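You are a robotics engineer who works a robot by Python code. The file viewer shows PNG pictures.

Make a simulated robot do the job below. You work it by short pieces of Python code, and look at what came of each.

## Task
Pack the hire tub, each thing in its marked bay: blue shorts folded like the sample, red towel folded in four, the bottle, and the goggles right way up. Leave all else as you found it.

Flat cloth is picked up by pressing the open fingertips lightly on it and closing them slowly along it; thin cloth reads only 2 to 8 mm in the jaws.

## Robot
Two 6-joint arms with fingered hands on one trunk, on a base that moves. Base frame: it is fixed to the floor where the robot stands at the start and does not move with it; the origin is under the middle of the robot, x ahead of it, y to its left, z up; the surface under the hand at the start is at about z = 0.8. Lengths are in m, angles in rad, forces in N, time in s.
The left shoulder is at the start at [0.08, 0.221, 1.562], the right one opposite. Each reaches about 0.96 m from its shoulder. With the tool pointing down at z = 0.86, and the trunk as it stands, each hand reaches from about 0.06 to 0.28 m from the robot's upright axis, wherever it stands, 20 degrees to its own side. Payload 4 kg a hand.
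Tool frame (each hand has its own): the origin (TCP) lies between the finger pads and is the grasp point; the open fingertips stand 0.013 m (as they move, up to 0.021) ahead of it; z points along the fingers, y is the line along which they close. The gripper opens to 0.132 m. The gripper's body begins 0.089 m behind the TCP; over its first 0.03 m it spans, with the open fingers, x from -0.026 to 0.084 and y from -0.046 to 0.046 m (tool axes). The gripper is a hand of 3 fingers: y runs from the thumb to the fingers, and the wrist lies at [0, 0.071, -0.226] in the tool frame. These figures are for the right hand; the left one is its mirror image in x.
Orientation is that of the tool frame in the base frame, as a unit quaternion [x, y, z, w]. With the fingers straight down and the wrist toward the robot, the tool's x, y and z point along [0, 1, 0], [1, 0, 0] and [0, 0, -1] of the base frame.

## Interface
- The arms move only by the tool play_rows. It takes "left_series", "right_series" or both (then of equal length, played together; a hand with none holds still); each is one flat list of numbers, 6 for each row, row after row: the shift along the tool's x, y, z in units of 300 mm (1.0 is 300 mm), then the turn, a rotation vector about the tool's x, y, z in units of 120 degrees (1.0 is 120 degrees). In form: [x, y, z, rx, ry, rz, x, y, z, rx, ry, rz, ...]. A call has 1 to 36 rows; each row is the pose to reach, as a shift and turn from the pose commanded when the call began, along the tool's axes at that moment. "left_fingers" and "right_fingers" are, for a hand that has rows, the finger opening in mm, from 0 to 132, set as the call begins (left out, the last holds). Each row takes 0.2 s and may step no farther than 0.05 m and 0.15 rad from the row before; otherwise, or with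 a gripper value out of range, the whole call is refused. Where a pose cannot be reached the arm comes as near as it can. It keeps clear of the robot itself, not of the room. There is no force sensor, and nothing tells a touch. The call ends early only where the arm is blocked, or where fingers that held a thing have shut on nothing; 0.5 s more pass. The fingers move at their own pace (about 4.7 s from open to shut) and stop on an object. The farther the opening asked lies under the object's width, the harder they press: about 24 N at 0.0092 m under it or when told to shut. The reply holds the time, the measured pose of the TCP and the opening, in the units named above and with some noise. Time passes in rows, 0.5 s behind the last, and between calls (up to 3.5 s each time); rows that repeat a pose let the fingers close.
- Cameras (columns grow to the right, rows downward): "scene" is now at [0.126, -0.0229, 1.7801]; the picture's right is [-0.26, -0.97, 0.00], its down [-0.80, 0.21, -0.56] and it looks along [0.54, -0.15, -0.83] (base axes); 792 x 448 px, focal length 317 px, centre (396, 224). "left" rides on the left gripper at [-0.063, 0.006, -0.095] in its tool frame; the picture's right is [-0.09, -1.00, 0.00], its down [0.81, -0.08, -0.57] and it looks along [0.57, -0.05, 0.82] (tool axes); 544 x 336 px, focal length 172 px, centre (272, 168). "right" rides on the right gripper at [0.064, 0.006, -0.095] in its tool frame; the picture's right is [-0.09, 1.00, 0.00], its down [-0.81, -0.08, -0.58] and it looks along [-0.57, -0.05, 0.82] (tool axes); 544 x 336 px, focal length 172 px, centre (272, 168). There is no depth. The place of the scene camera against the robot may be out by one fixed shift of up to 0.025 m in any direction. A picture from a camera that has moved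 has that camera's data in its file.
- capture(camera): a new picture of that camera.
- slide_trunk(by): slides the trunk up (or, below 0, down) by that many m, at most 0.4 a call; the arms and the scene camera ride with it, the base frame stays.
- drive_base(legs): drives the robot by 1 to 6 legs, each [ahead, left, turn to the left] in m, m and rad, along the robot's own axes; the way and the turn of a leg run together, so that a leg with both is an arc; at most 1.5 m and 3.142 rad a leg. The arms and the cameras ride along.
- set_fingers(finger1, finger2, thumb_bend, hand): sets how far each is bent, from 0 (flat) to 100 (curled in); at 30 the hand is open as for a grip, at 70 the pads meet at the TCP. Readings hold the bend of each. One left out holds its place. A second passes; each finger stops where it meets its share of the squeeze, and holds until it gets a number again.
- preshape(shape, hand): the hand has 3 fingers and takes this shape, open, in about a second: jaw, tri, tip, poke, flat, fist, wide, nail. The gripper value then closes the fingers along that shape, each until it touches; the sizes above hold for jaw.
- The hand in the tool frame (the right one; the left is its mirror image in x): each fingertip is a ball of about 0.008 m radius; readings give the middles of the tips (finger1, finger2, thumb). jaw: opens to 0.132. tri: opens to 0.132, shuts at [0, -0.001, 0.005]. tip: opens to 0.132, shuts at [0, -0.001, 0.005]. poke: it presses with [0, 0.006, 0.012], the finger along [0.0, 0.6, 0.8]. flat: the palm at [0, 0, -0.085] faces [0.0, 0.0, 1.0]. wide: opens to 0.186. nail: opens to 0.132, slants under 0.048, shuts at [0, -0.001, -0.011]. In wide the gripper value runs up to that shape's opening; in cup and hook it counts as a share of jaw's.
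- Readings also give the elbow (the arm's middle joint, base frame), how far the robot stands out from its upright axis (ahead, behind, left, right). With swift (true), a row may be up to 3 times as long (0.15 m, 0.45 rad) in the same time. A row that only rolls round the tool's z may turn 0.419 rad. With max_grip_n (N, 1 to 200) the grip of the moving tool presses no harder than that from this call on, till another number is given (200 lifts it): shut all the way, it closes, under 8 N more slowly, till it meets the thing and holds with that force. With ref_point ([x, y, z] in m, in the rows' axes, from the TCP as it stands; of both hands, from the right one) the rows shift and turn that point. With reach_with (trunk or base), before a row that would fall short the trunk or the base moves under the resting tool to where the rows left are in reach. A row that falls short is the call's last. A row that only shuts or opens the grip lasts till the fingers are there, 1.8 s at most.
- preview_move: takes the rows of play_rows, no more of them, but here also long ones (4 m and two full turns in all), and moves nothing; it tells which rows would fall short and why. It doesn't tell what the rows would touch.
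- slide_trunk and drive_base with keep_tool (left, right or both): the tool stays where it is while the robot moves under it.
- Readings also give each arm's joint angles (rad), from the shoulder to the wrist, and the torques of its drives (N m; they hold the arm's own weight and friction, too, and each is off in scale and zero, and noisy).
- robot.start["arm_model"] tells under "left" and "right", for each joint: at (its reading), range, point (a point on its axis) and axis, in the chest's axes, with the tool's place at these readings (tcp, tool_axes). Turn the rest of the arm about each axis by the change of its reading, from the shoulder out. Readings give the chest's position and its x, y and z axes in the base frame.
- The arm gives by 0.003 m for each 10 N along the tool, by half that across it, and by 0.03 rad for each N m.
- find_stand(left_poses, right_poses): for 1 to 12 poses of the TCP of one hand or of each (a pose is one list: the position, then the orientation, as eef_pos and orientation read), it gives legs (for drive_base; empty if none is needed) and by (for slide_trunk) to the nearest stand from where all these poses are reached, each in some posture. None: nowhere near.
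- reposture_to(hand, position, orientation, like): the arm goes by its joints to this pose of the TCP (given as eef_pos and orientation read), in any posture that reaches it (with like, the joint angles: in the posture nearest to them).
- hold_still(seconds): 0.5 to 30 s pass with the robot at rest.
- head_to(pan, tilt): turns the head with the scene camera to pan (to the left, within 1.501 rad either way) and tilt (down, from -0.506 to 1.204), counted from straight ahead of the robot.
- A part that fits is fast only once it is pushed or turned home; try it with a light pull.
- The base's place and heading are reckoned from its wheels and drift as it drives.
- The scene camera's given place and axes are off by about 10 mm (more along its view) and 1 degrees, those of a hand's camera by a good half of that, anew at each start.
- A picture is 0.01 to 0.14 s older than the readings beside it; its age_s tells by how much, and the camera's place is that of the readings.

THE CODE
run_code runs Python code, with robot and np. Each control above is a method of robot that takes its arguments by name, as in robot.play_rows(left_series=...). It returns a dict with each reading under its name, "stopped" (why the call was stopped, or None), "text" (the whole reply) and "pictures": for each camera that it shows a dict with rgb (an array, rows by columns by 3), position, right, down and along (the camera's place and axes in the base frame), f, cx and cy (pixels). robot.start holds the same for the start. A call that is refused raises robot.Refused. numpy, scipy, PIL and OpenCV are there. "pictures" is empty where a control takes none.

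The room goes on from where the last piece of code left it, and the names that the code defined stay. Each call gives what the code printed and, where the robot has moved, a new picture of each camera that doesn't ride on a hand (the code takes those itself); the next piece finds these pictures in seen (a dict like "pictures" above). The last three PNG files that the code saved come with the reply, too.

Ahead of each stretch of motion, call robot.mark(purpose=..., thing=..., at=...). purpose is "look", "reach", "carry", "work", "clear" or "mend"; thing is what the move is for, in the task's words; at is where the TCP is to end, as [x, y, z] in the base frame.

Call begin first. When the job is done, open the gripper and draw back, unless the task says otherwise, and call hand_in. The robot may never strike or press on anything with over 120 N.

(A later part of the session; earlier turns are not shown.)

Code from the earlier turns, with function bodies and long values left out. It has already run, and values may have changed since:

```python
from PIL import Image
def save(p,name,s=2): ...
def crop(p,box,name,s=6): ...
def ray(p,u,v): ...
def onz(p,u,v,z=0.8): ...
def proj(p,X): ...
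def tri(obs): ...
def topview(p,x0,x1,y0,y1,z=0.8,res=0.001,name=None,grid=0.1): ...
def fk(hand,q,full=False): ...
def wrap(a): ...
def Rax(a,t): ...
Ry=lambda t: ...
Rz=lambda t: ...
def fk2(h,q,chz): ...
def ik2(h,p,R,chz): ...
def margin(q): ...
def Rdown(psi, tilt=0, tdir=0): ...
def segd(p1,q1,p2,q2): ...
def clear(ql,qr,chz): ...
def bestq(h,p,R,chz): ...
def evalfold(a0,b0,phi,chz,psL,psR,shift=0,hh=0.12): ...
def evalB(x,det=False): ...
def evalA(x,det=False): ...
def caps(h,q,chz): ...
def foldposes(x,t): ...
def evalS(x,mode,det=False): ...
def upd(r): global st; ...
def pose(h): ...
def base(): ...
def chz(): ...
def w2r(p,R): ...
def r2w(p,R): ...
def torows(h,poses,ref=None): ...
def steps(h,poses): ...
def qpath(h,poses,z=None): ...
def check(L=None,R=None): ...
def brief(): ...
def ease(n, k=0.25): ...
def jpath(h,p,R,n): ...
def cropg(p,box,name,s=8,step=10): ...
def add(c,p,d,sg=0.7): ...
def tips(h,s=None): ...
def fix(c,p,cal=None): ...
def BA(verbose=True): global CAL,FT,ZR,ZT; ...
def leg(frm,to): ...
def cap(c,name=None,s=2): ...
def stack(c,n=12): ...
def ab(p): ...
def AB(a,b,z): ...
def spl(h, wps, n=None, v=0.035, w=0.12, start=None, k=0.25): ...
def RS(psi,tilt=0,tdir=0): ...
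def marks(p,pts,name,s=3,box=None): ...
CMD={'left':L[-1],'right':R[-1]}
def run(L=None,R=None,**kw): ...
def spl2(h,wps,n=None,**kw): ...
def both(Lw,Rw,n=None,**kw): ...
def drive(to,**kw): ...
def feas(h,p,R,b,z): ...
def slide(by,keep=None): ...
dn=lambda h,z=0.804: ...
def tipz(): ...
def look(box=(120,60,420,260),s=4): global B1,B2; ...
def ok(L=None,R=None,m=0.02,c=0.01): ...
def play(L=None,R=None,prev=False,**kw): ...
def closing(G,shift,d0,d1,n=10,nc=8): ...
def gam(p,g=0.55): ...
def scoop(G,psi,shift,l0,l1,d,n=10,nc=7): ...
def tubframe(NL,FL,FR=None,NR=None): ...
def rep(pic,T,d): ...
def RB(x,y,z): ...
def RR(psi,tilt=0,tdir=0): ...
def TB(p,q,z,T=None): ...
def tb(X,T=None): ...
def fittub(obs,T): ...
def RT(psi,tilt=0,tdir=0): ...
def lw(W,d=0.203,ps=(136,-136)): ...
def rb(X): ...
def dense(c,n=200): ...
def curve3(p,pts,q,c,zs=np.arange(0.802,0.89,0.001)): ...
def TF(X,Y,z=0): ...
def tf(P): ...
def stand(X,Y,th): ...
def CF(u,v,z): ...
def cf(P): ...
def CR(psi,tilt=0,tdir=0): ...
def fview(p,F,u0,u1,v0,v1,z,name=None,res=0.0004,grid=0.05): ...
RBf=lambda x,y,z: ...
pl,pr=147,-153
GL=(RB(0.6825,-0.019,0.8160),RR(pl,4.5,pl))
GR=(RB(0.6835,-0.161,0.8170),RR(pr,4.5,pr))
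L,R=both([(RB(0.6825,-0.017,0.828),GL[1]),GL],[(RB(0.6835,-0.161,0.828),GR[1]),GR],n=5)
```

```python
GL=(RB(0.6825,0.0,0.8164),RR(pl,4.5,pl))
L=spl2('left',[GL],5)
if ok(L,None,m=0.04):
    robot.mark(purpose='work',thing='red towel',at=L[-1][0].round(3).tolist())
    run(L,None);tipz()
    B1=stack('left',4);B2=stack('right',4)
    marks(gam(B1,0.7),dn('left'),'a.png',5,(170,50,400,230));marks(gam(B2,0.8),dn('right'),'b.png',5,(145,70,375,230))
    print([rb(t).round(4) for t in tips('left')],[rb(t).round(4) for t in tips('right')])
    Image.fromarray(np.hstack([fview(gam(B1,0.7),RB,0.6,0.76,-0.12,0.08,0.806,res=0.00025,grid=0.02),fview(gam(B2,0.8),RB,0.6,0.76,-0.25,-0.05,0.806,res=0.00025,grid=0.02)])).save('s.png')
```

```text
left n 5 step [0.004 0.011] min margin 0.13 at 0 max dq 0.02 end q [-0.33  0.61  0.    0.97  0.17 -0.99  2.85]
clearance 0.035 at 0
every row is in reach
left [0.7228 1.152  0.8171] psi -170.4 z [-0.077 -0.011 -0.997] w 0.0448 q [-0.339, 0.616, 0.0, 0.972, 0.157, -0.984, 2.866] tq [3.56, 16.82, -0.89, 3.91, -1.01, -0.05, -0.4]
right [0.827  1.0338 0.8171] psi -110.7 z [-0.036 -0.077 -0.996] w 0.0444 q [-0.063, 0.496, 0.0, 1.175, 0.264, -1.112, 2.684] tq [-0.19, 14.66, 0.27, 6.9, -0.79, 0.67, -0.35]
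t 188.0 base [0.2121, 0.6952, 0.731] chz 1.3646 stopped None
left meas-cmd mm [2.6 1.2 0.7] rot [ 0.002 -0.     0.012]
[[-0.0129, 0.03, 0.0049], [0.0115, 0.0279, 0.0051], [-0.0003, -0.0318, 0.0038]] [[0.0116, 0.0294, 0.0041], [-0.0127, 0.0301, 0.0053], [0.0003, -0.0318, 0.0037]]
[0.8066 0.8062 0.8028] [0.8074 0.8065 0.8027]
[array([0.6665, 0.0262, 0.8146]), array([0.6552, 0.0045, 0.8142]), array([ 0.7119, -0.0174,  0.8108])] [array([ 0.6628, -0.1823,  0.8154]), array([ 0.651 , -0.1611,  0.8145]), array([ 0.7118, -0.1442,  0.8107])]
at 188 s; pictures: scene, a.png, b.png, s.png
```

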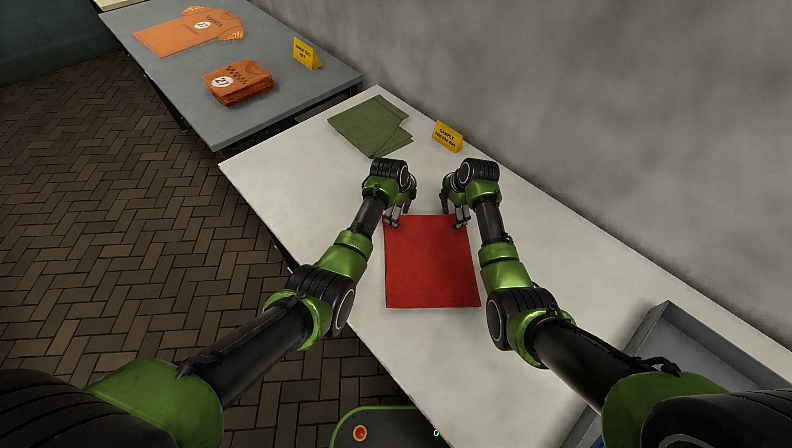

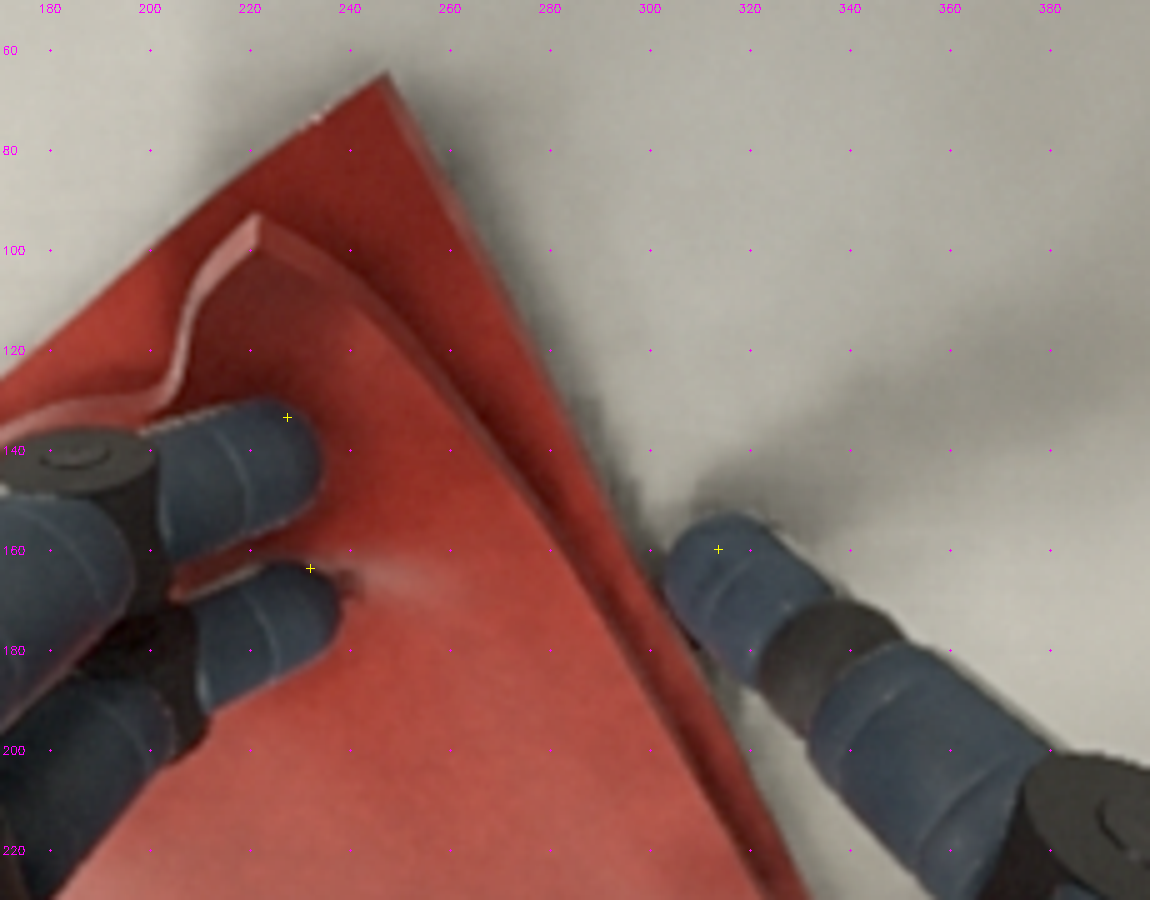

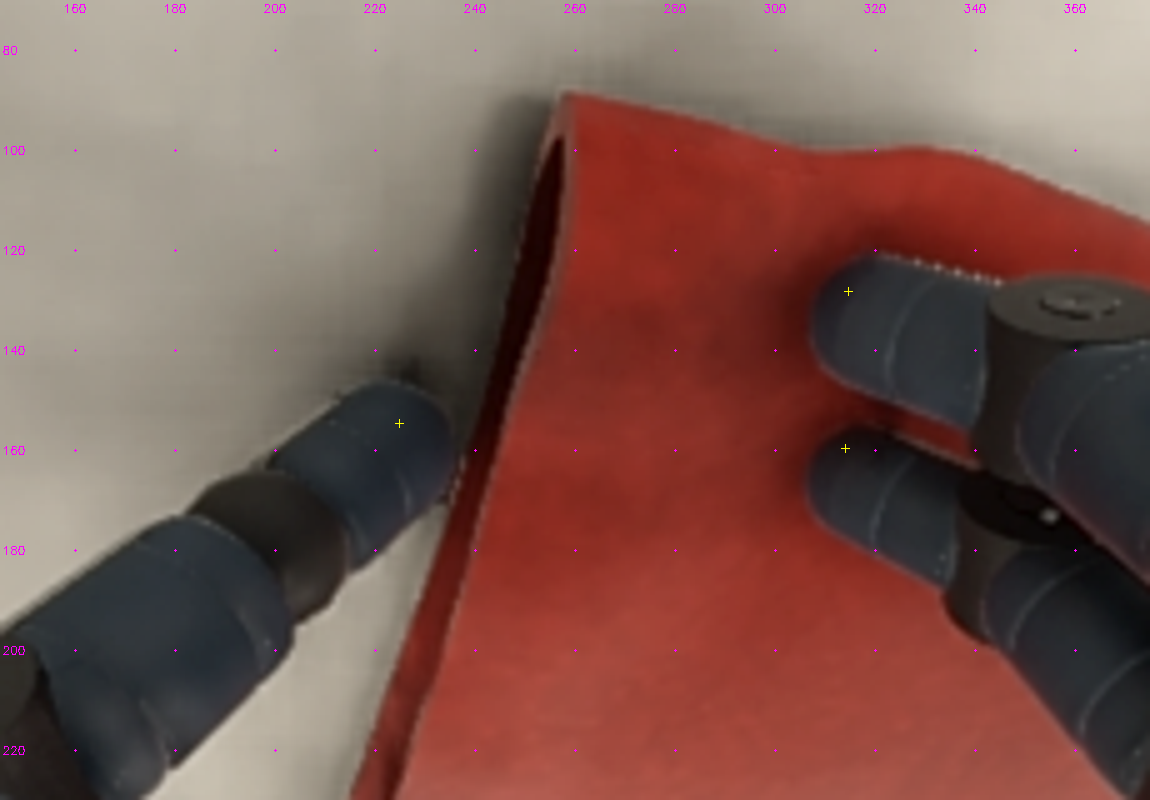

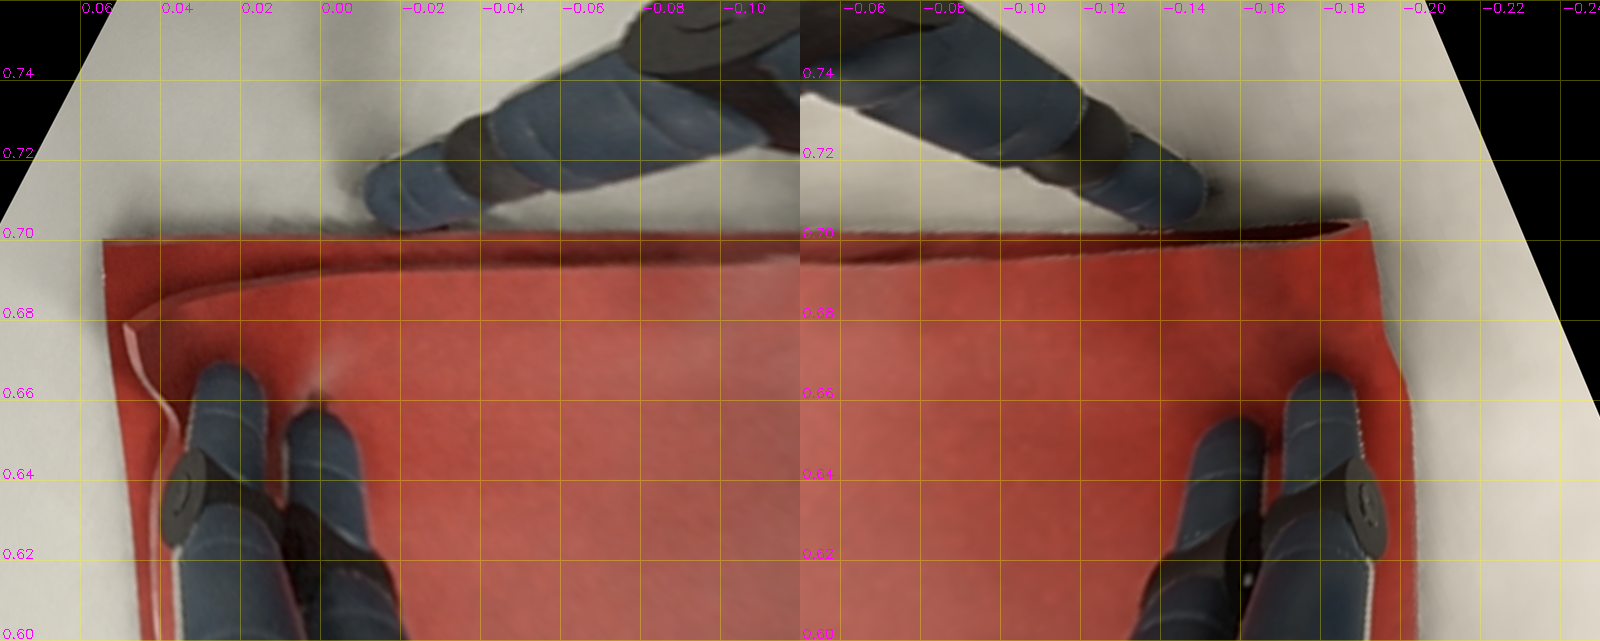

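```python
def gather(G,psi,dx,dy,l0,l1,d,n=10,nc=7):
    p0=rb(G[0]);out=[]
    for i in range(n):
        s=min(1,(i+1.5)/nc);out.append((RB(*(p0+[dx*s,dy*s,-d*min(1,(i+1)/3)])),RR(psi,l0+(l1-l0)*s**1.5,psi)))
    return out
L=gather(CMD['left'],pl,0.014,0.002,4.5,11,0.0012);R=gather(CMD['right'],pr,0.015,-0.008,4.5,11,0.0010)
if ok(L,R,m=0.04):
    robot.mark(purpose='reach',thing='red towel',at=L[-1][0].round(3).tolist())
    run(L,R,lf=0,rf=0);tipz()
    B1=stack('left',4);B2=stack('right',4);S=stack('scene',3)
    marks(gam(B1,0.7),[],'a.png',5,(170,50,400,230));marks(gam(B2,0.8),[],'b.png',5,(145,50,375,230))
    fview(gam(S,0.7),RB,0.38,0.78,-0.3,0.1,0.806,'s.png')
```

```text
left n 10 step [0.002 0.023] min margin 0.16 at 5 max dq 0.06 end q [-0.33  0.79  0.    0.67  0.14 -0.97  2.85]
right n 10 step [0.005 0.023] min margin 0.31 at 6 max dq 0.04 end q [-0.07  0.64  0.    0.95  0.21 -1.12  2.69]
clearance 0.044 at 6
every row is in reach
left [0.7311 1.1644 0.8167] psi -170.2 z [-0.19  -0.028 -0.981] w 0.0014 q [-0.337, 0.791, 0.0, 0.67, 0.129, -0.969, 2.866] tq [2.46, 17.32, -0.76, 3.46, -0.63, 0.21, -0.2]
right [0.843  1.0388 0.8175] psi -110.6 z [-0.075 -0.181 -0.981] w 0.0031 q [-0.066, 0.632, 0.0, 0.958, 0.218, -1.136, 2.688] tq [-0.55, 14.74, 0.26, 6.87, -0.79, 0.86, -0.37]
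t 190.6 base [0.2121, 0.6952, 0.731] chz 1.3646 stopped None
left meas-cmd mm [1.8 2.7 1.5] rot [0.005 0.002 0.015]
right meas-cmd mm [-2.   3.1  1.5] rot [-0.002  0.008  0.008]
[[-0.0121, 0.0101, 0.0053], [0.0118, 0.0099, 0.0047], [-0.0003, -0.0072, 0.0039]] [[0.012, 0.0091, 0.0051], [-0.0115, 0.009, 0.0061], [-0.0003, -0.0097, 0.003]]
[0.8055 0.8059 0.8035] [0.8062 0.8054 0.8047]
at 191 s; pictures: scene, a.png, b.png, s.png
```

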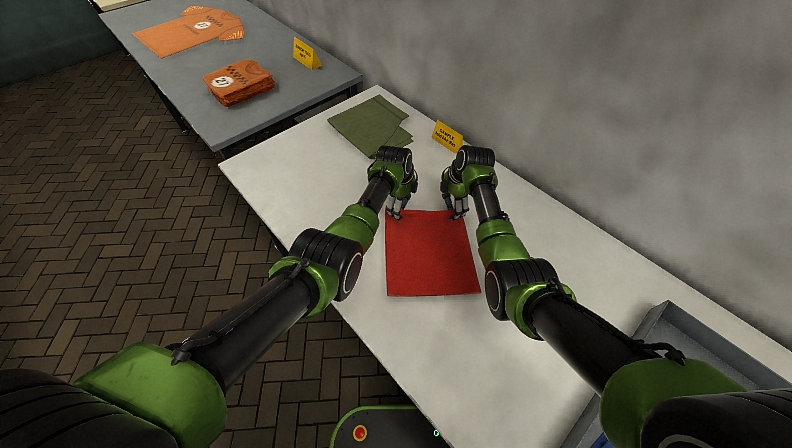

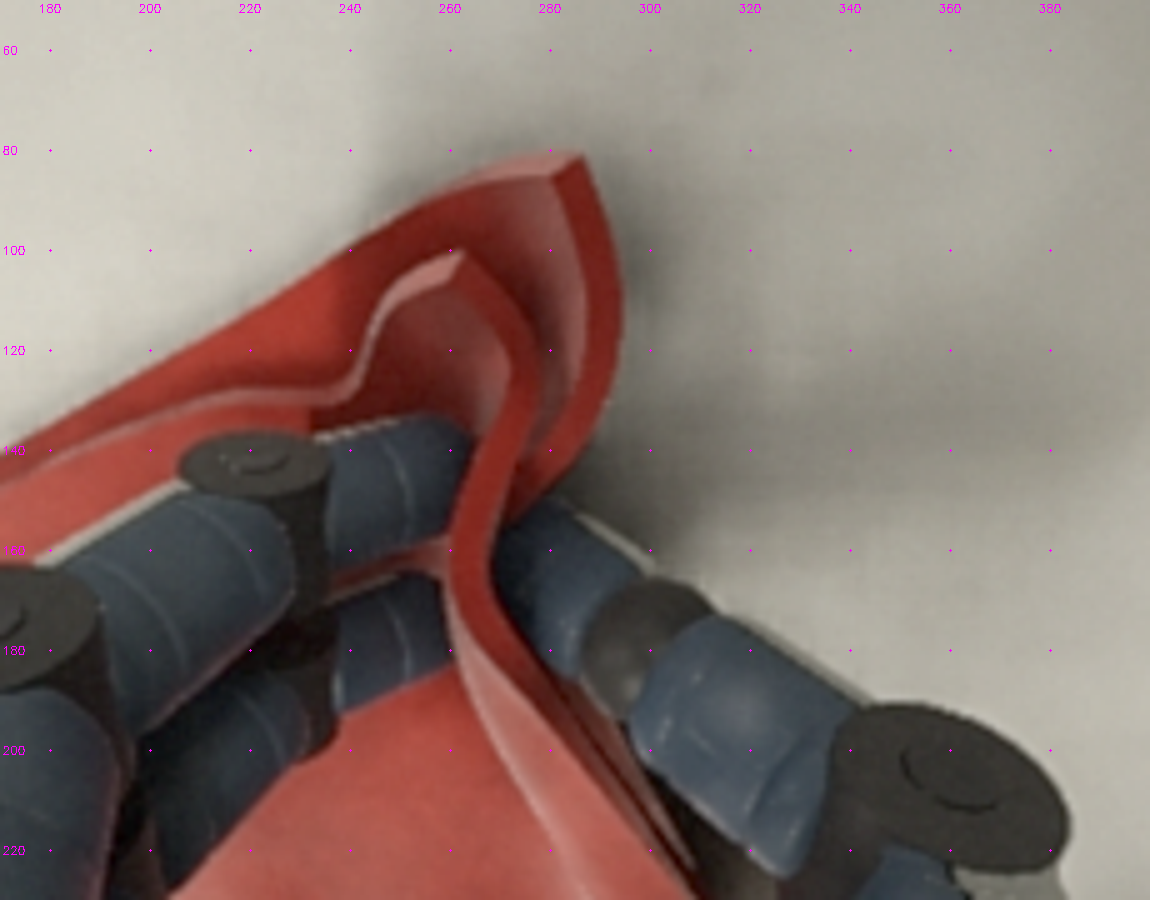

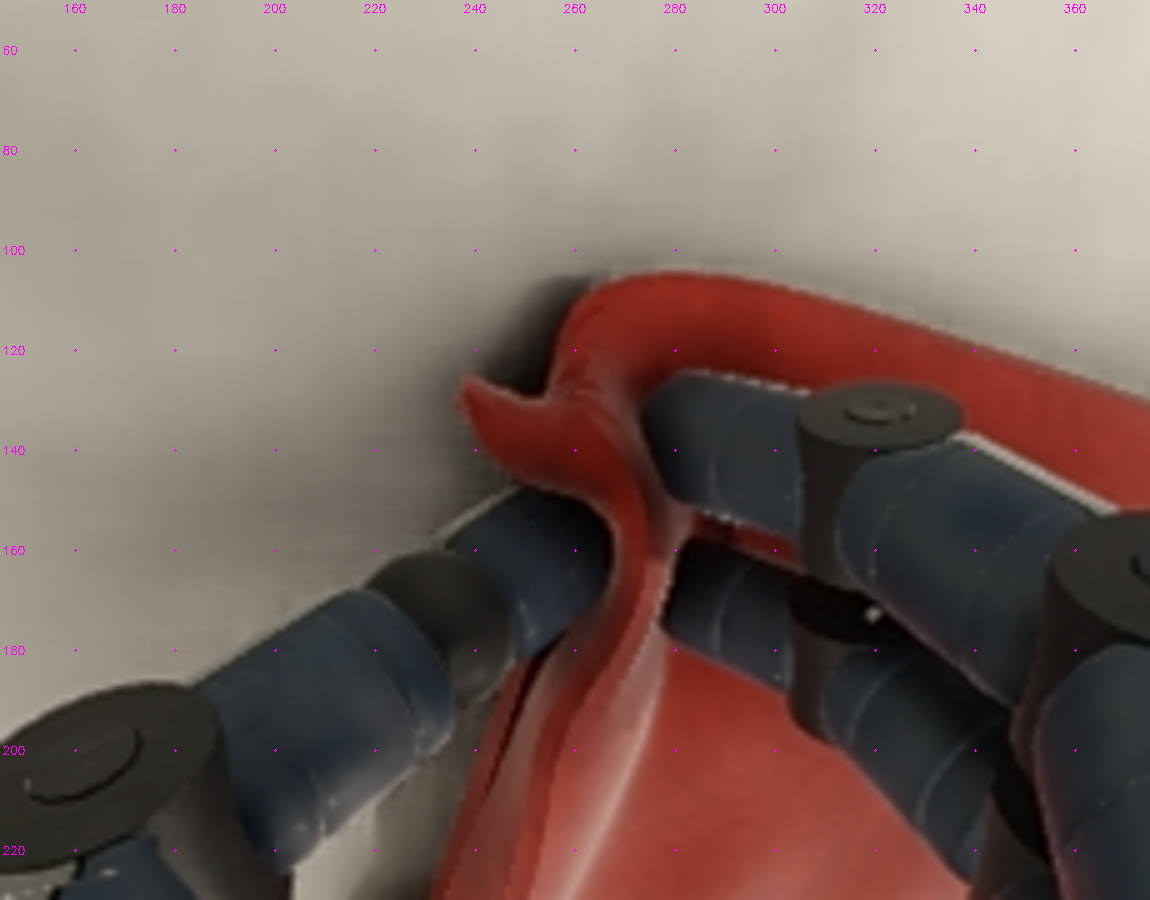

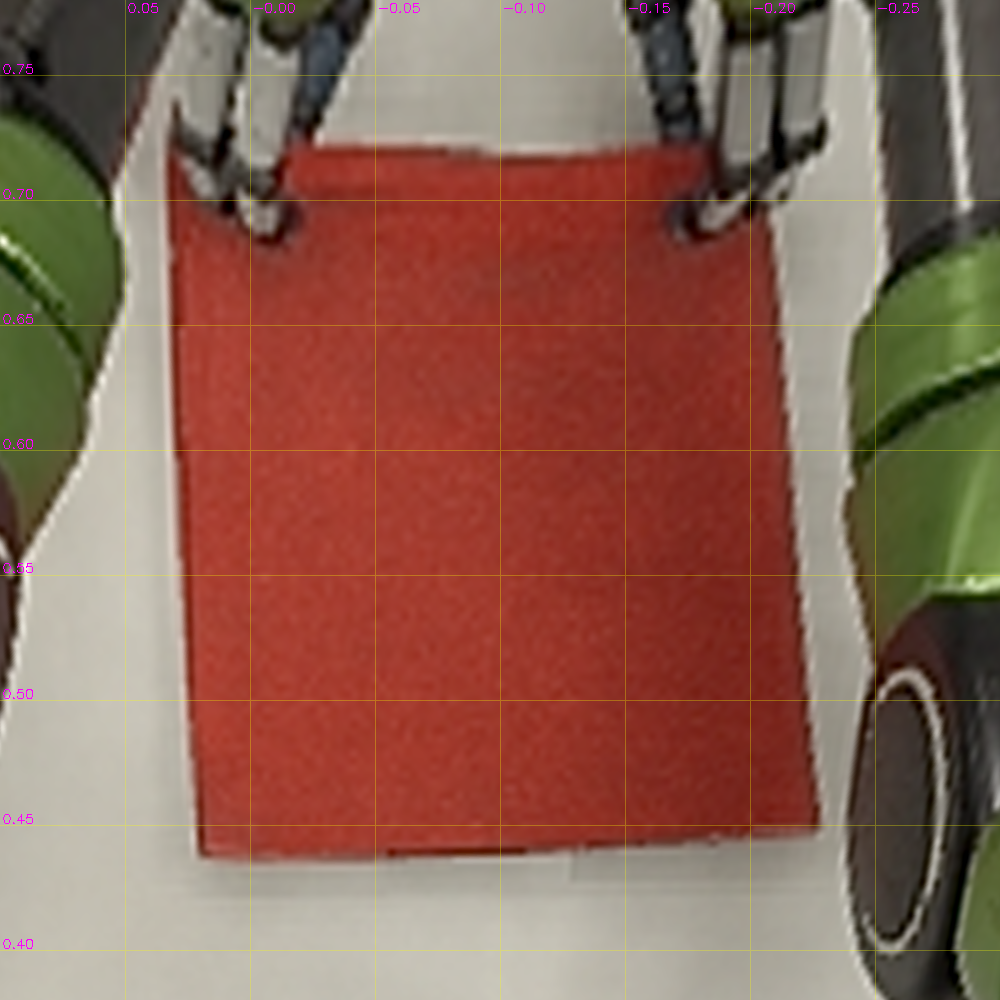

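```python
Lw=[(RB(0.688,0.0015,0.85),RR(147,6,147)),(RB(0.655,0,0.903),RR(145,0,0)),(RB(0.60,-0.003,0.928),RR(142,6,-38))]
Rw=[(RB(0.690,-0.1695,0.85),RR(-153,6,-153)),(RB(0.659,-0.171,0.903),RR(-153,0,0)),(RB(0.606,-0.174,0.928),RR(-152,6,27))]
L,R=both(Lw,Rw,n=9)
if ok(L,R,m=0.04):
    robot.mark(purpose='work',thing='red towel',at=L[-1][0].round(3).tolist())
    run(L,R)
    B1=stack('left',4);B2=stack('right',4);S=stack('scene',3)
    marks(gam(B1,0.7),[],'a.png',4,(110,40,420,280));marks(gam(B2,0.8),[],'b.png',4,(125,40,435,280))
    marks(gam(S,0.7),[],'s.png',6,(350,170,510,320))
```

```text
left n 9 step [0.022 0.045] min margin 0.14 at 4 max dq 0.17 end q [-0.36  0.32  0.    1.73  0.23 -1.28  2.86]
right n 9 step [0.021 0.045] min margin 0.28 at 5 max dq 0.13 end q [-0.01  0.24  0.    1.85  0.35 -1.36  2.72]
clearance 0.048 at 0
every row is in reach
left [0.6629 1.0949 0.9263] psi -175.5 z [ 0.103  0.011 -0.995] w 0.001 q [-0.367, 0.323, 0.0, 1.726, 0.215, -1.274, 2.869] tq [2.37, 14.39, -0.75, 5.74, -0.39, 0.16, -0.24]
right [0.7786 0.9725 0.9257] psi -109.6 z [ 0.031  0.096 -0.995] w 0.0028 q [-0.003, 0.236, 0.0, 1.85, 0.356, -1.361, 2.709] tq [0.71, 13.06, -0.48, 9.14, -0.67, 0.97, -0.28]
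t 192.9 base [0.2121, 0.6952, 0.731] chz 1.3645 stopped None
left meas-cmd mm [ 2.1  1.4 -1.7] rot [0.003 0.001 0.01 ]
right meas-cmd mm [-0.8  2.3 -2.3] rot [-0.002  0.006  0.009]
at 193 s; pictures: scene, a.png, b.png, s.png
```

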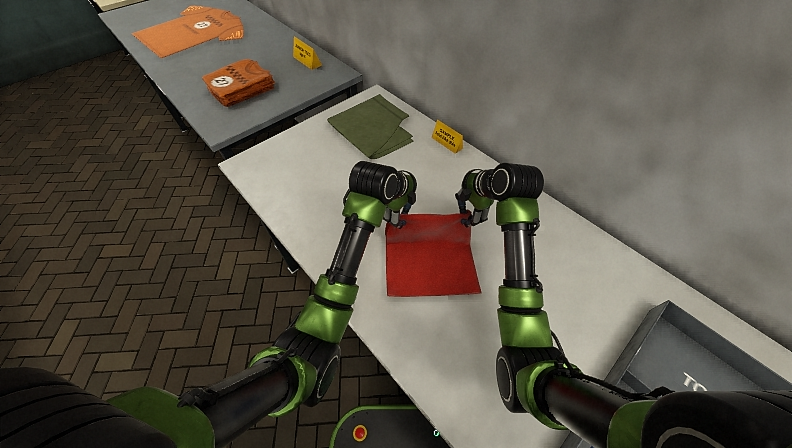

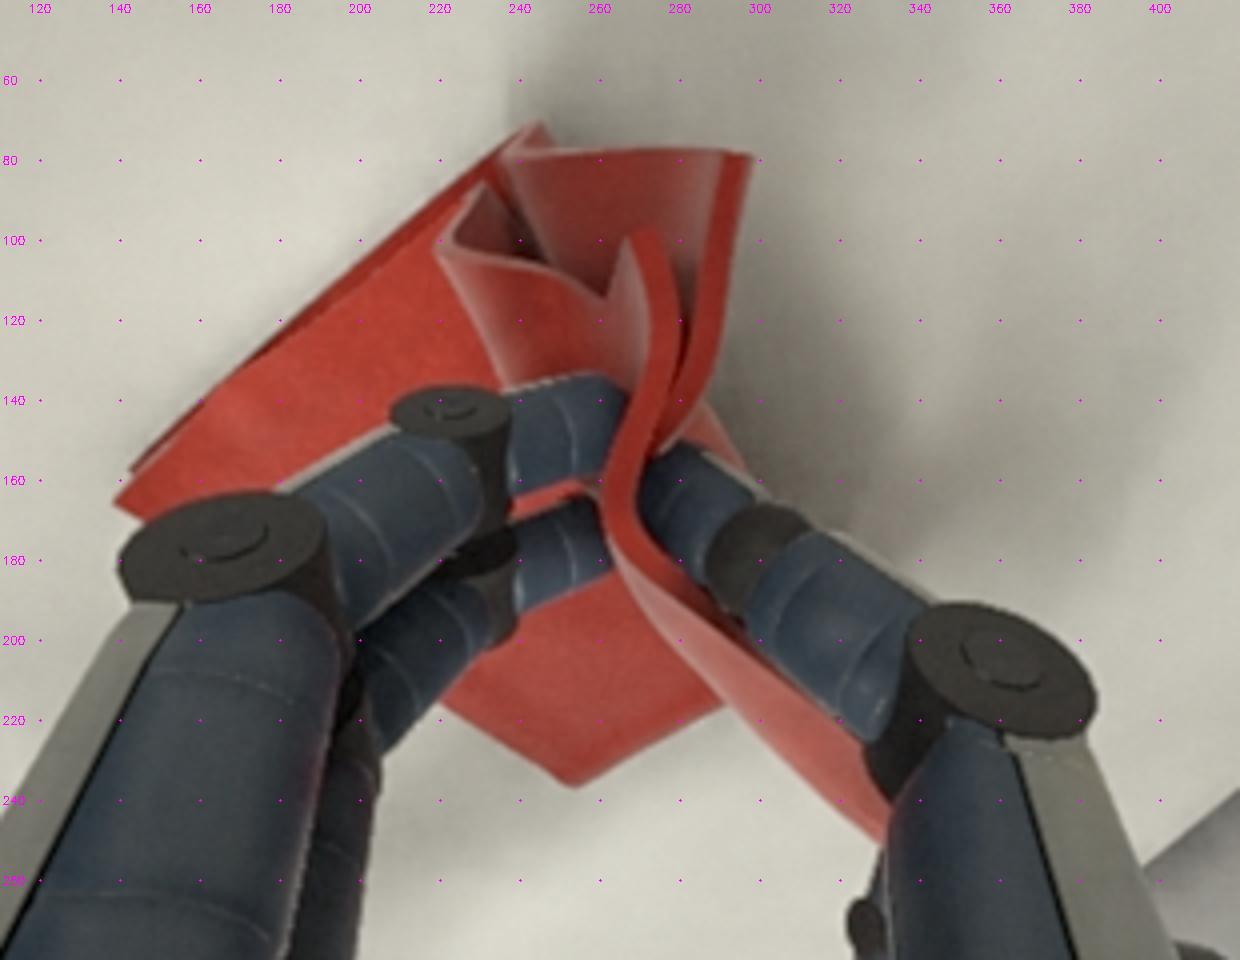

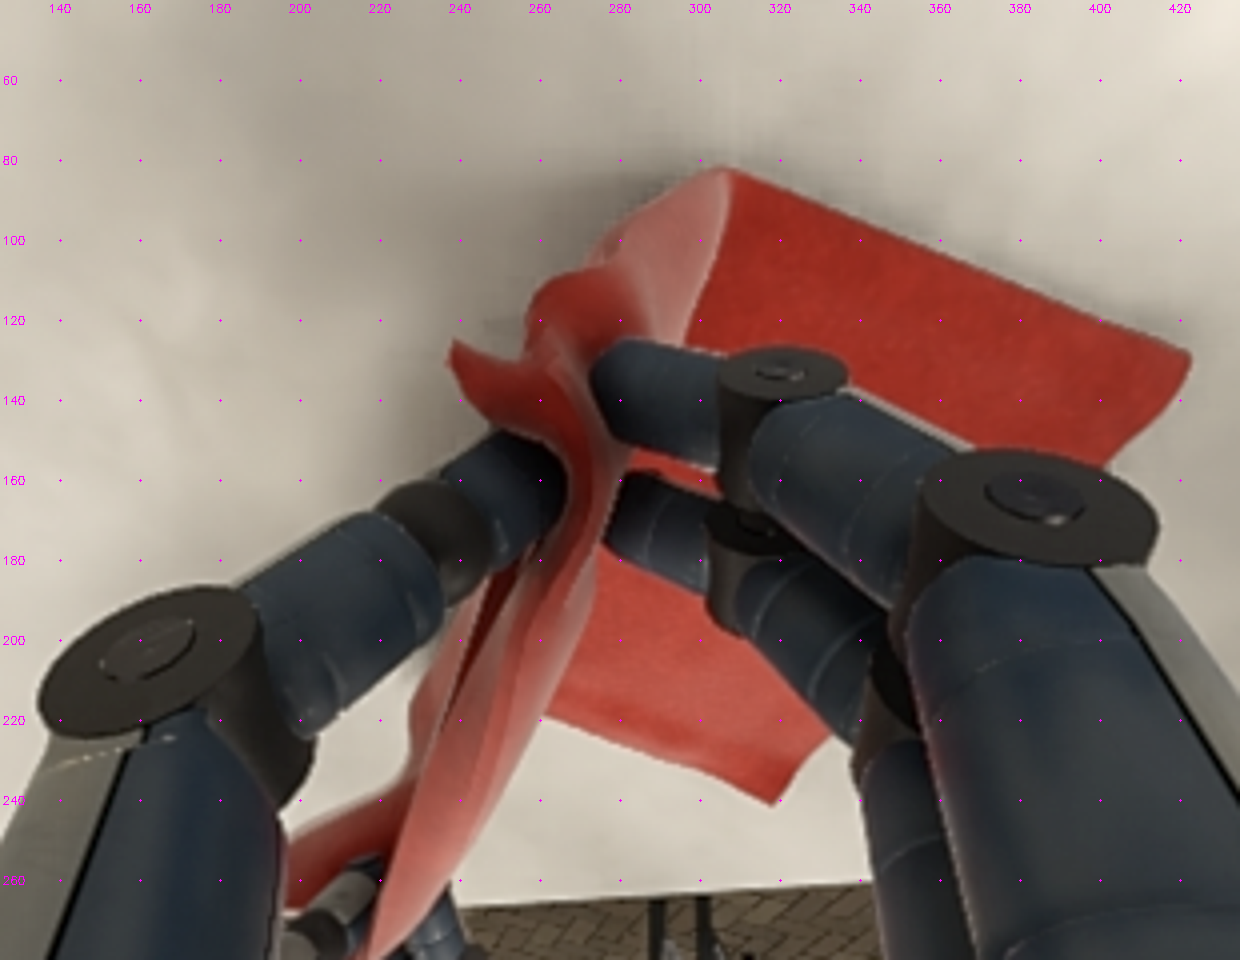

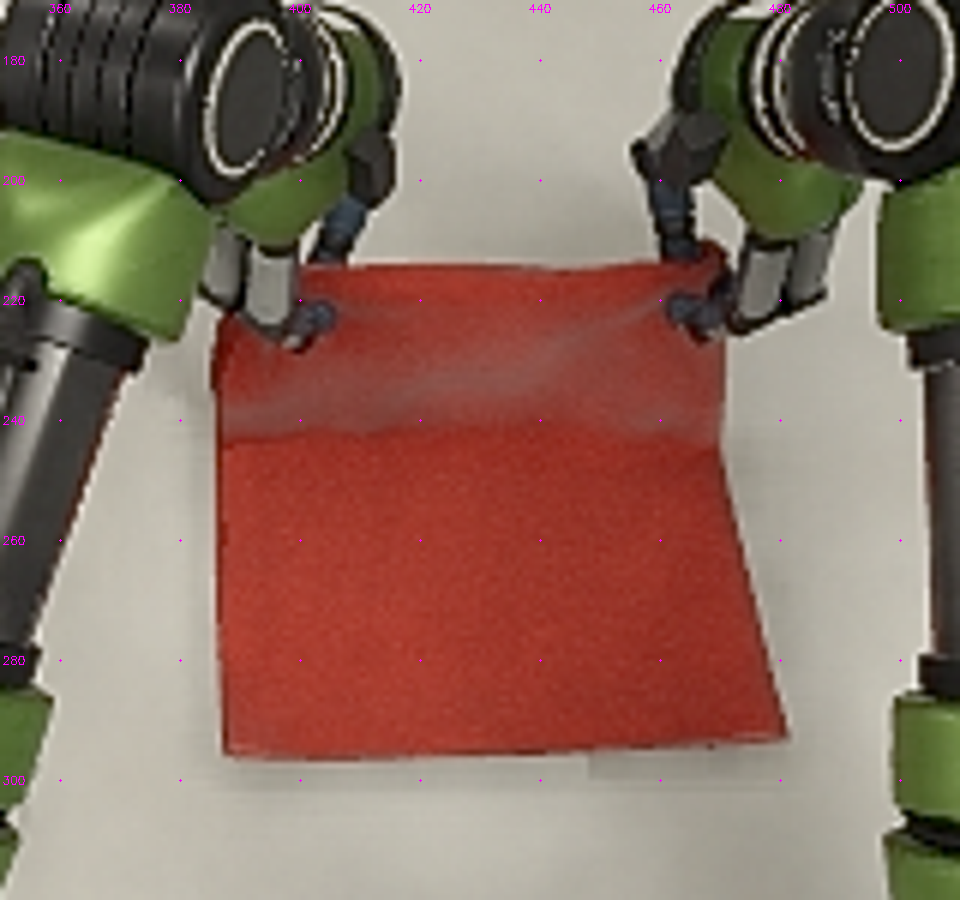

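```python
NL=rb(onz(B1,142,157,0.805));NR=rb(onz(B2,423,129,0.808));print(NL.round(3),NR.round(3),rb(onz(B1,139,165,0.812)).round(3))
Lw=[(RB(0.535,-0.006,0.908),RR(140,12,-35)),(RB(0.490,-0.009,0.868),RR(139,16,-35)),(RB(0.468,-0.010,0.842),RR(139,18,-35))]
Rw=[(RB(0.542,-0.177,0.908),RR(-152,12,25)),(RB(0.498,-0.180,0.868),RR(-152,17,25)),(RB(0.476,-0.181,0.842),RR(-152,20,25))]
L,R=both(Lw,Rw,n=10)
if ok(L,R,m=0.04):
    robot.mark(purpose='work',thing='red towel',at=L[-1][0].round(3).tolist())
    run(L,R)
    B1=stack('left',4);B2=stack('right',4);S=stack('scene',3)
    marks(gam(B1,0.7),[],'a.png',3,(130,0,500,290));marks(gam(B2,0.8),[],'b.png',3,(45,0,415,290))
    fview(gam(S,0.7),RB,0.38,0.66,-0.28,0.08,0.806,'s.png');tipz()
```

```text
[0.436 0.032 0.805] [ 0.447 -0.216  0.808] [0.428 0.028 0.812]
left n 10 step [0.02  0.031] min margin 0.14 at 0 max dq 0.07 end q [-0.48 -0.17  0.    1.99  0.24 -0.83  2.83]
right n 10 step [0.019 0.029] min margin 0.29 at 0 max dq 0.07 end q [ 0.09 -0.3   0.    2.08  0.63 -0.92  2.4 ]
clearance 0.088 at 0
every row is in reach
left [0.5701 1.0008 0.84  ] psi -178.9 z [ 0.307  0.049 -0.951] w 0.0008 q [-0.499, -0.164, 0.0, 1.974, 0.208, -0.817, 2.855] tq [2.08, 5.56, -1.08, 5.73, -0.44, 0.46, -0.24]
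right [0.6867 0.8789 0.8406] psi -109.6 z [ 0.126  0.308 -0.943] w 0.0028 q [0.096, -0.3, 0.0, 2.084, 0.625, -0.929, 2.398] tq [0.02, 2.58, -0.52, 8.76, -0.67, 1.18, -0.39]
t 195.9 base [0.2121, 0.6952, 0.731] chz 1.3646 stopped None
left meas-cmd mm [ 2.9  0.6 -2. ] rot [ 0.008 -0.001  0.012]
right meas-cmd mm [-0.6  0.7 -1.4] rot [-0.008  0.007  0.007]
[[-0.0128, 0.0086, 0.0038], [0.0124, 0.0077, 0.0043], [-0.0003, -0.0072, 0.0039]] [[0.0119, 0.0082, 0.0045], [-0.0119, 0.007, 0.0053], [0.0003, -0.0094, 0.0032]]
[0.8263 0.825  0.8305] [0.8258 0.8251 0.8327]
at 196 s; pictures: scene, a.png, b.png, s.png
```

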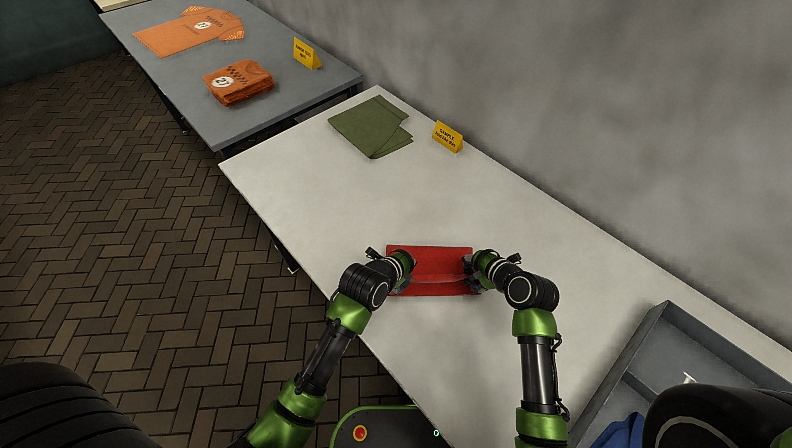

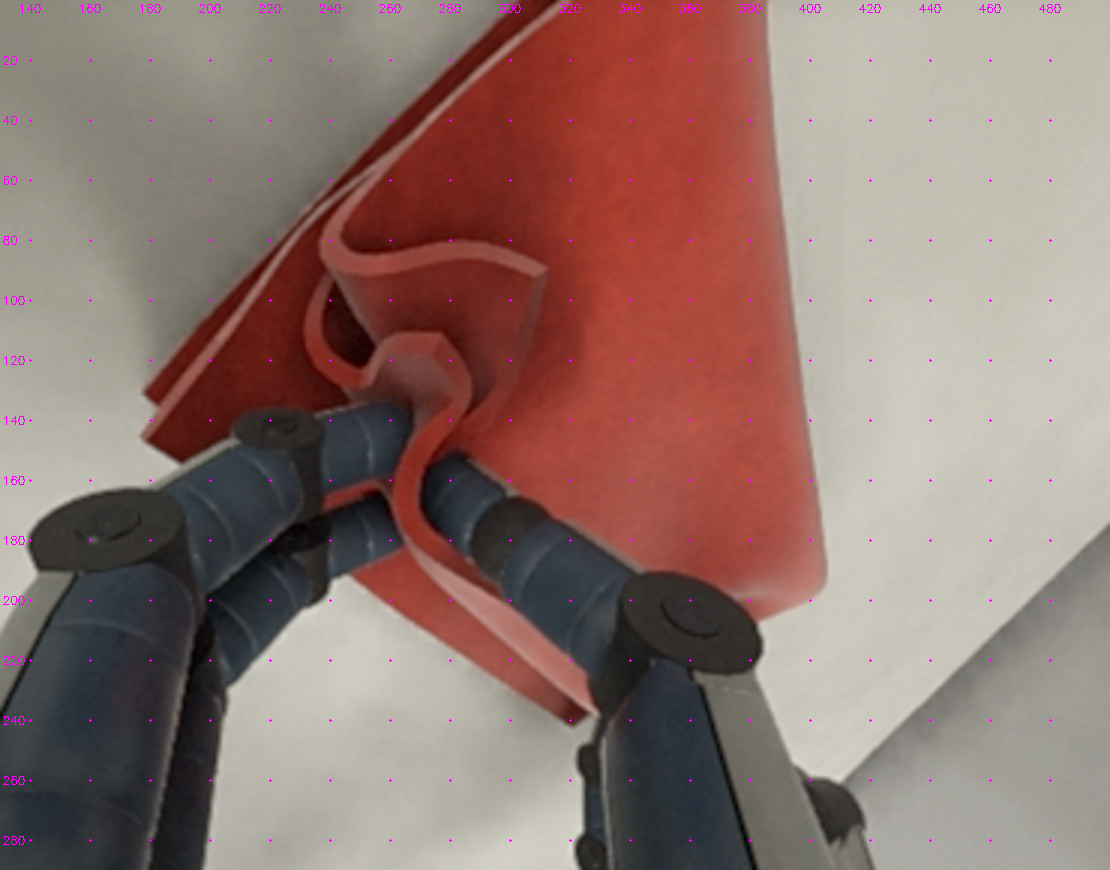

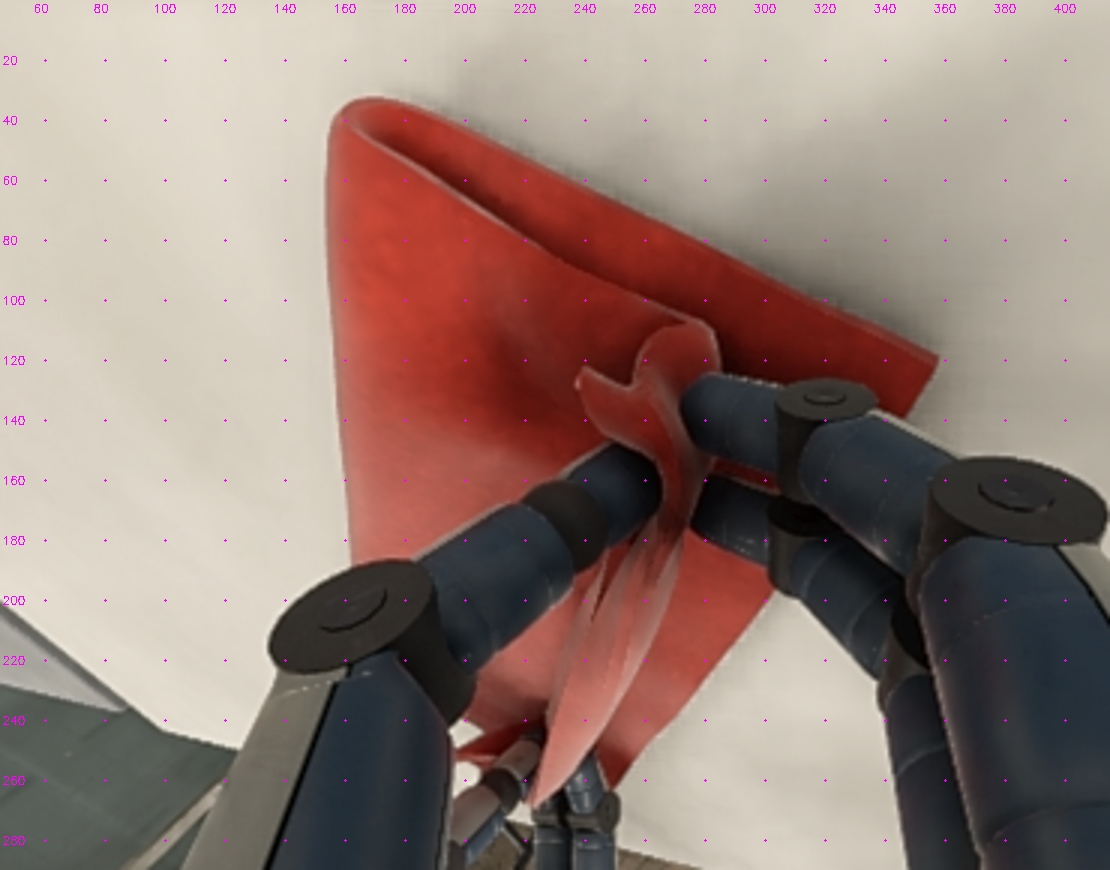

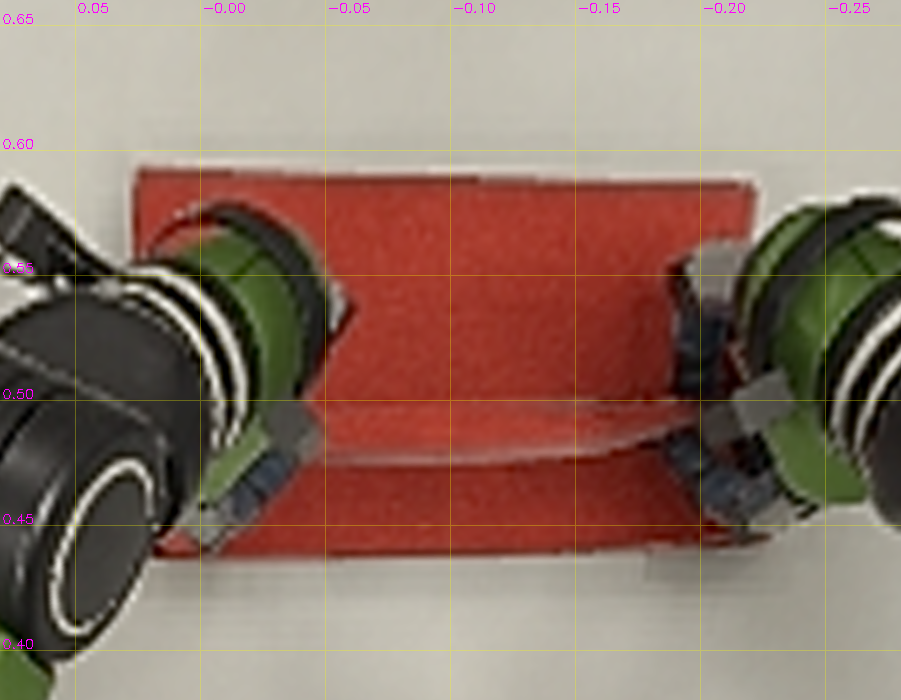

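```python
print('crease R',rb(tri([(B2,157,38),(B1,405,193)])[0]).round(3))
for z in (0.808,0.815,0.822):
    print(z,'B2',[rb(onz(B2,u,v,z)).round(3) for u,v in [(155,45),(156,100),(162,185)]],'B1',[rb(onz(B1,u,v,z)).round(3) for u,v in [(385,2),(392,100),(405,185)]])
print('NL',rb(onz(B1,178,131,0.805)).round(3),rb(onz(B1,177,146,0.81)).round(3),'NR',rb(onz(B2,357,119,0.806)).round(3))
for z in (0.815,0.825,0.835,0.845):
    print(z,'L bend',rb(onz(B1,238,82,z)).round(3),'L tip',rb(onz(B1,312,89,z)).round(3),'R bend',rb(onz(B2,280,108,z)).round(3),'R tip',rb(onz(B2,238,123,z)).round(3))
fview(gam(B1,0.7),RB,0.40,0.62,-0.1,0.08,0.812,'a.png',res=0.00025,grid=0.02);fview(gam(B2,0.7),RB,0.40,0.62,-0.26,-0.08,0.812,'b.png',res=0.00025,grid=0.02)
```

```text
crease R [ 0.575 -0.204  0.823]
0.808 B2 [array([ 0.593, -0.193,  0.808]), array([ 0.595, -0.148,  0.808]), array([ 0.596, -0.021,  0.808])] B1 [array([0.595, 0.008, 0.808]), array([ 0.59 , -0.066,  0.808]), array([ 0.591, -0.22 ,  0.808])]
0.815 B2 [array([ 0.585, -0.196,  0.815]), array([ 0.588, -0.154,  0.815]), array([ 0.589, -0.034,  0.815])] B1 [array([0.588, 0.011, 0.815]), array([ 0.584, -0.059,  0.815]), array([ 0.584, -0.204,  0.815])]
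0.822 B2 [array([ 0.578, -0.199,  0.822]), array([ 0.581, -0.16 ,  0.822]), array([ 0.581, -0.048,  0.822])] B1 [array([0.582, 0.014, 0.822]), array([ 0.577, -0.052,  0.822]), array([ 0.578, -0.188,  0.822])]
NL [0.437 0.033 0.805] [0.43  0.028 0.81 ] NR [ 0.443 -0.215  0.806]
0.815 L bend [0.488 0.033 0.815] L tip [ 0.526 -0.002  0.815] R bend [ 0.489 -0.201  0.815] R tip [ 0.514 -0.174  0.815]
0.825 L bend [0.488 0.035 0.825] L tip [0.522 0.003 0.825] R bend [ 0.487 -0.205  0.825] R tip [ 0.51  -0.181  0.825]
0.835 L bend [0.488 0.037 0.835] L tip [0.519 0.008 0.835] R bend [ 0.486 -0.209  0.835] R tip [ 0.506 -0.187  0.835]
0.845 L bend [0.487 0.039 0.845] L tip [0.515 0.013 0.845] R bend [ 0.484 -0.213  0.845] R tip [ 0.502 -0.194  0.845]
at 196 s; pictures: a.png, b.png
```

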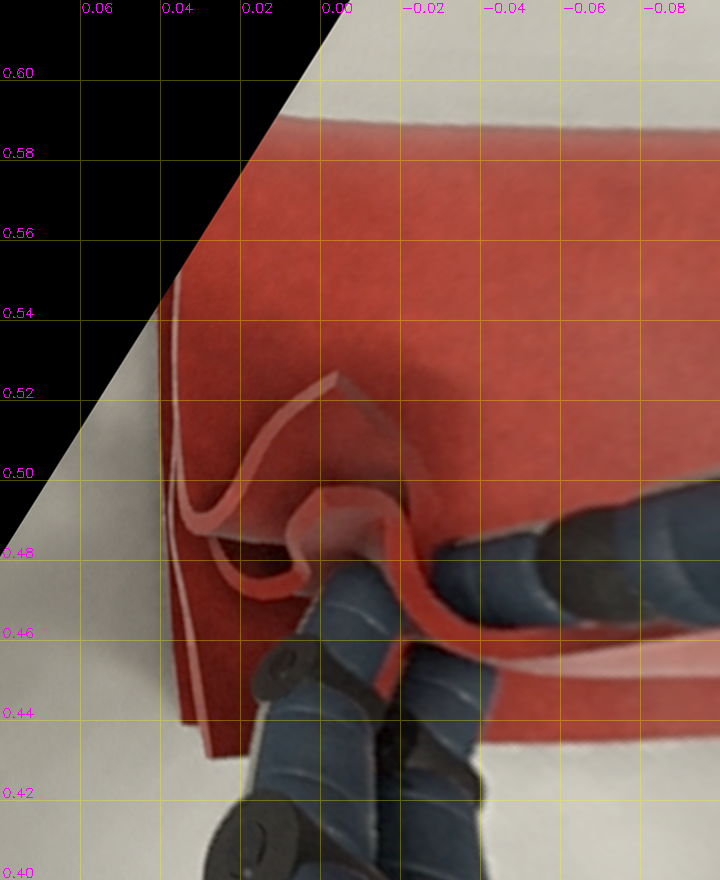

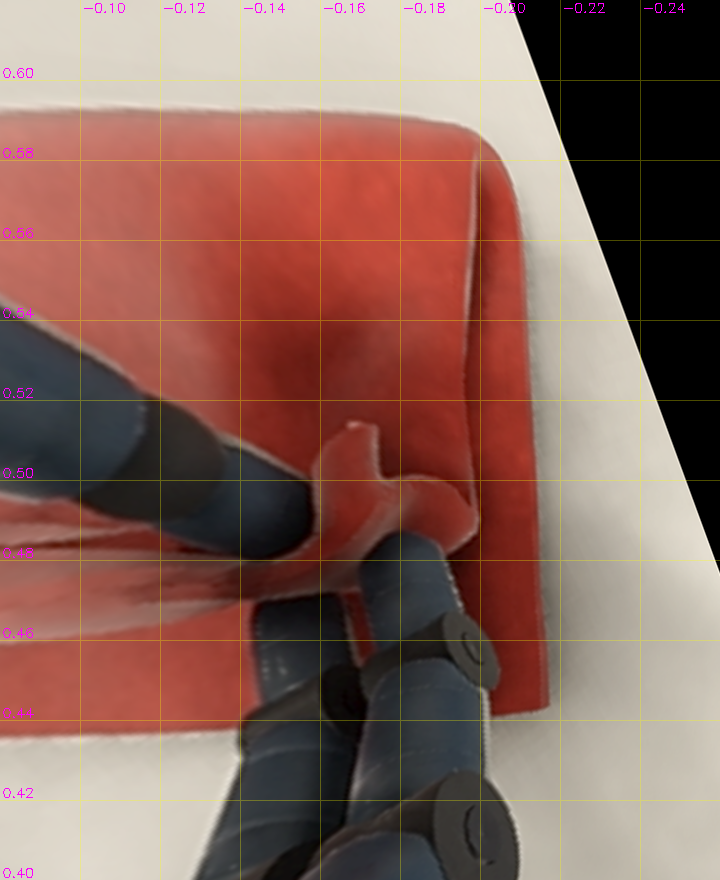

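```python
L,R=both([(RB(0.468,-0.008,0.843),RR(141,30,-35))],[(RB(0.476,-0.183,0.843),RR(-153,28,25))],n=3)
if ok(L,R,m=0.04):
    robot.mark(purpose='clear',thing='red towel',at=L[-1][0].round(3).tolist())
    run(L,R,quiet=True)
    run([CMD['left']]*2,[CMD['right']]*2,lf=38,rf=38)
    B1=stack('left',4);B2=stack('right',4);S=stack('scene',3)
    marks(gam(B1,0.7),[],'a.png',3,(130,0,500,290));marks(gam(B2,0.8),[],'b.png',3,(45,0,415,290))
    fview(gam(S,0.7),RB,0.38,0.66,-0.28,0.08,0.806,'s.png');tipz()
```

```text
left n 3 step [0.004 0.082] min margin 0.20 at 0 max dq 0.12 end q [-0.47 -0.28  0.    1.99  0.37 -0.52  2.72]
right n 3 step [0.002 0.055] min margin 0.49 at 0 max dq 0.08 end q [ 0.15 -0.36  0.    2.07  0.84 -0.79  2.2 ]
clearance 0.110 at 0
every row is in reach
left [0.5675 1.0026 0.841 ] psi -177.3 z [ 0.499  0.071 -0.864] w 0.0382 q [-0.483, -0.276, 0.0, 1.979, 0.325, -0.506, 2.754] tq [0.8, 5.42, -0.87, 6.25, 0.11, 0.82, 0.03]
right [0.6888 0.8771 0.8421] psi -110.5 z [ 0.173  0.432 -0.885] w 0.0394 q [0.159, -0.361, 0.0, 2.07, 0.848, -0.806, 2.197] tq [-1.04, 2.0, -0.43, 9.72, 0.07, 0.85, -0.05]
t 198.5 base [0.2121, 0.6952, 0.731] chz 1.3645 stopped None
left meas-cmd mm [ 1.6  0.9 -2. ] rot [ 0.006 -0.004  0.011]
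right meas-cmd mm [ 0.1  0.4 -0.9] rot [-0.001  0.008  0.01 ]
[[-0.0118, 0.0265, 0.0047], [0.0124, 0.0278, 0.0047], [0.0004, -0.0278, 0.0043]] [[0.0121, 0.0278, 0.0051], [-0.0118, 0.0269, 0.0048], [0.0, -0.028, 0.0037]]
[0.8161 0.8145 0.8432] [0.8168 0.8172 0.8439]
at 198 s; pictures: scene, a.png, b.png, s.png
```

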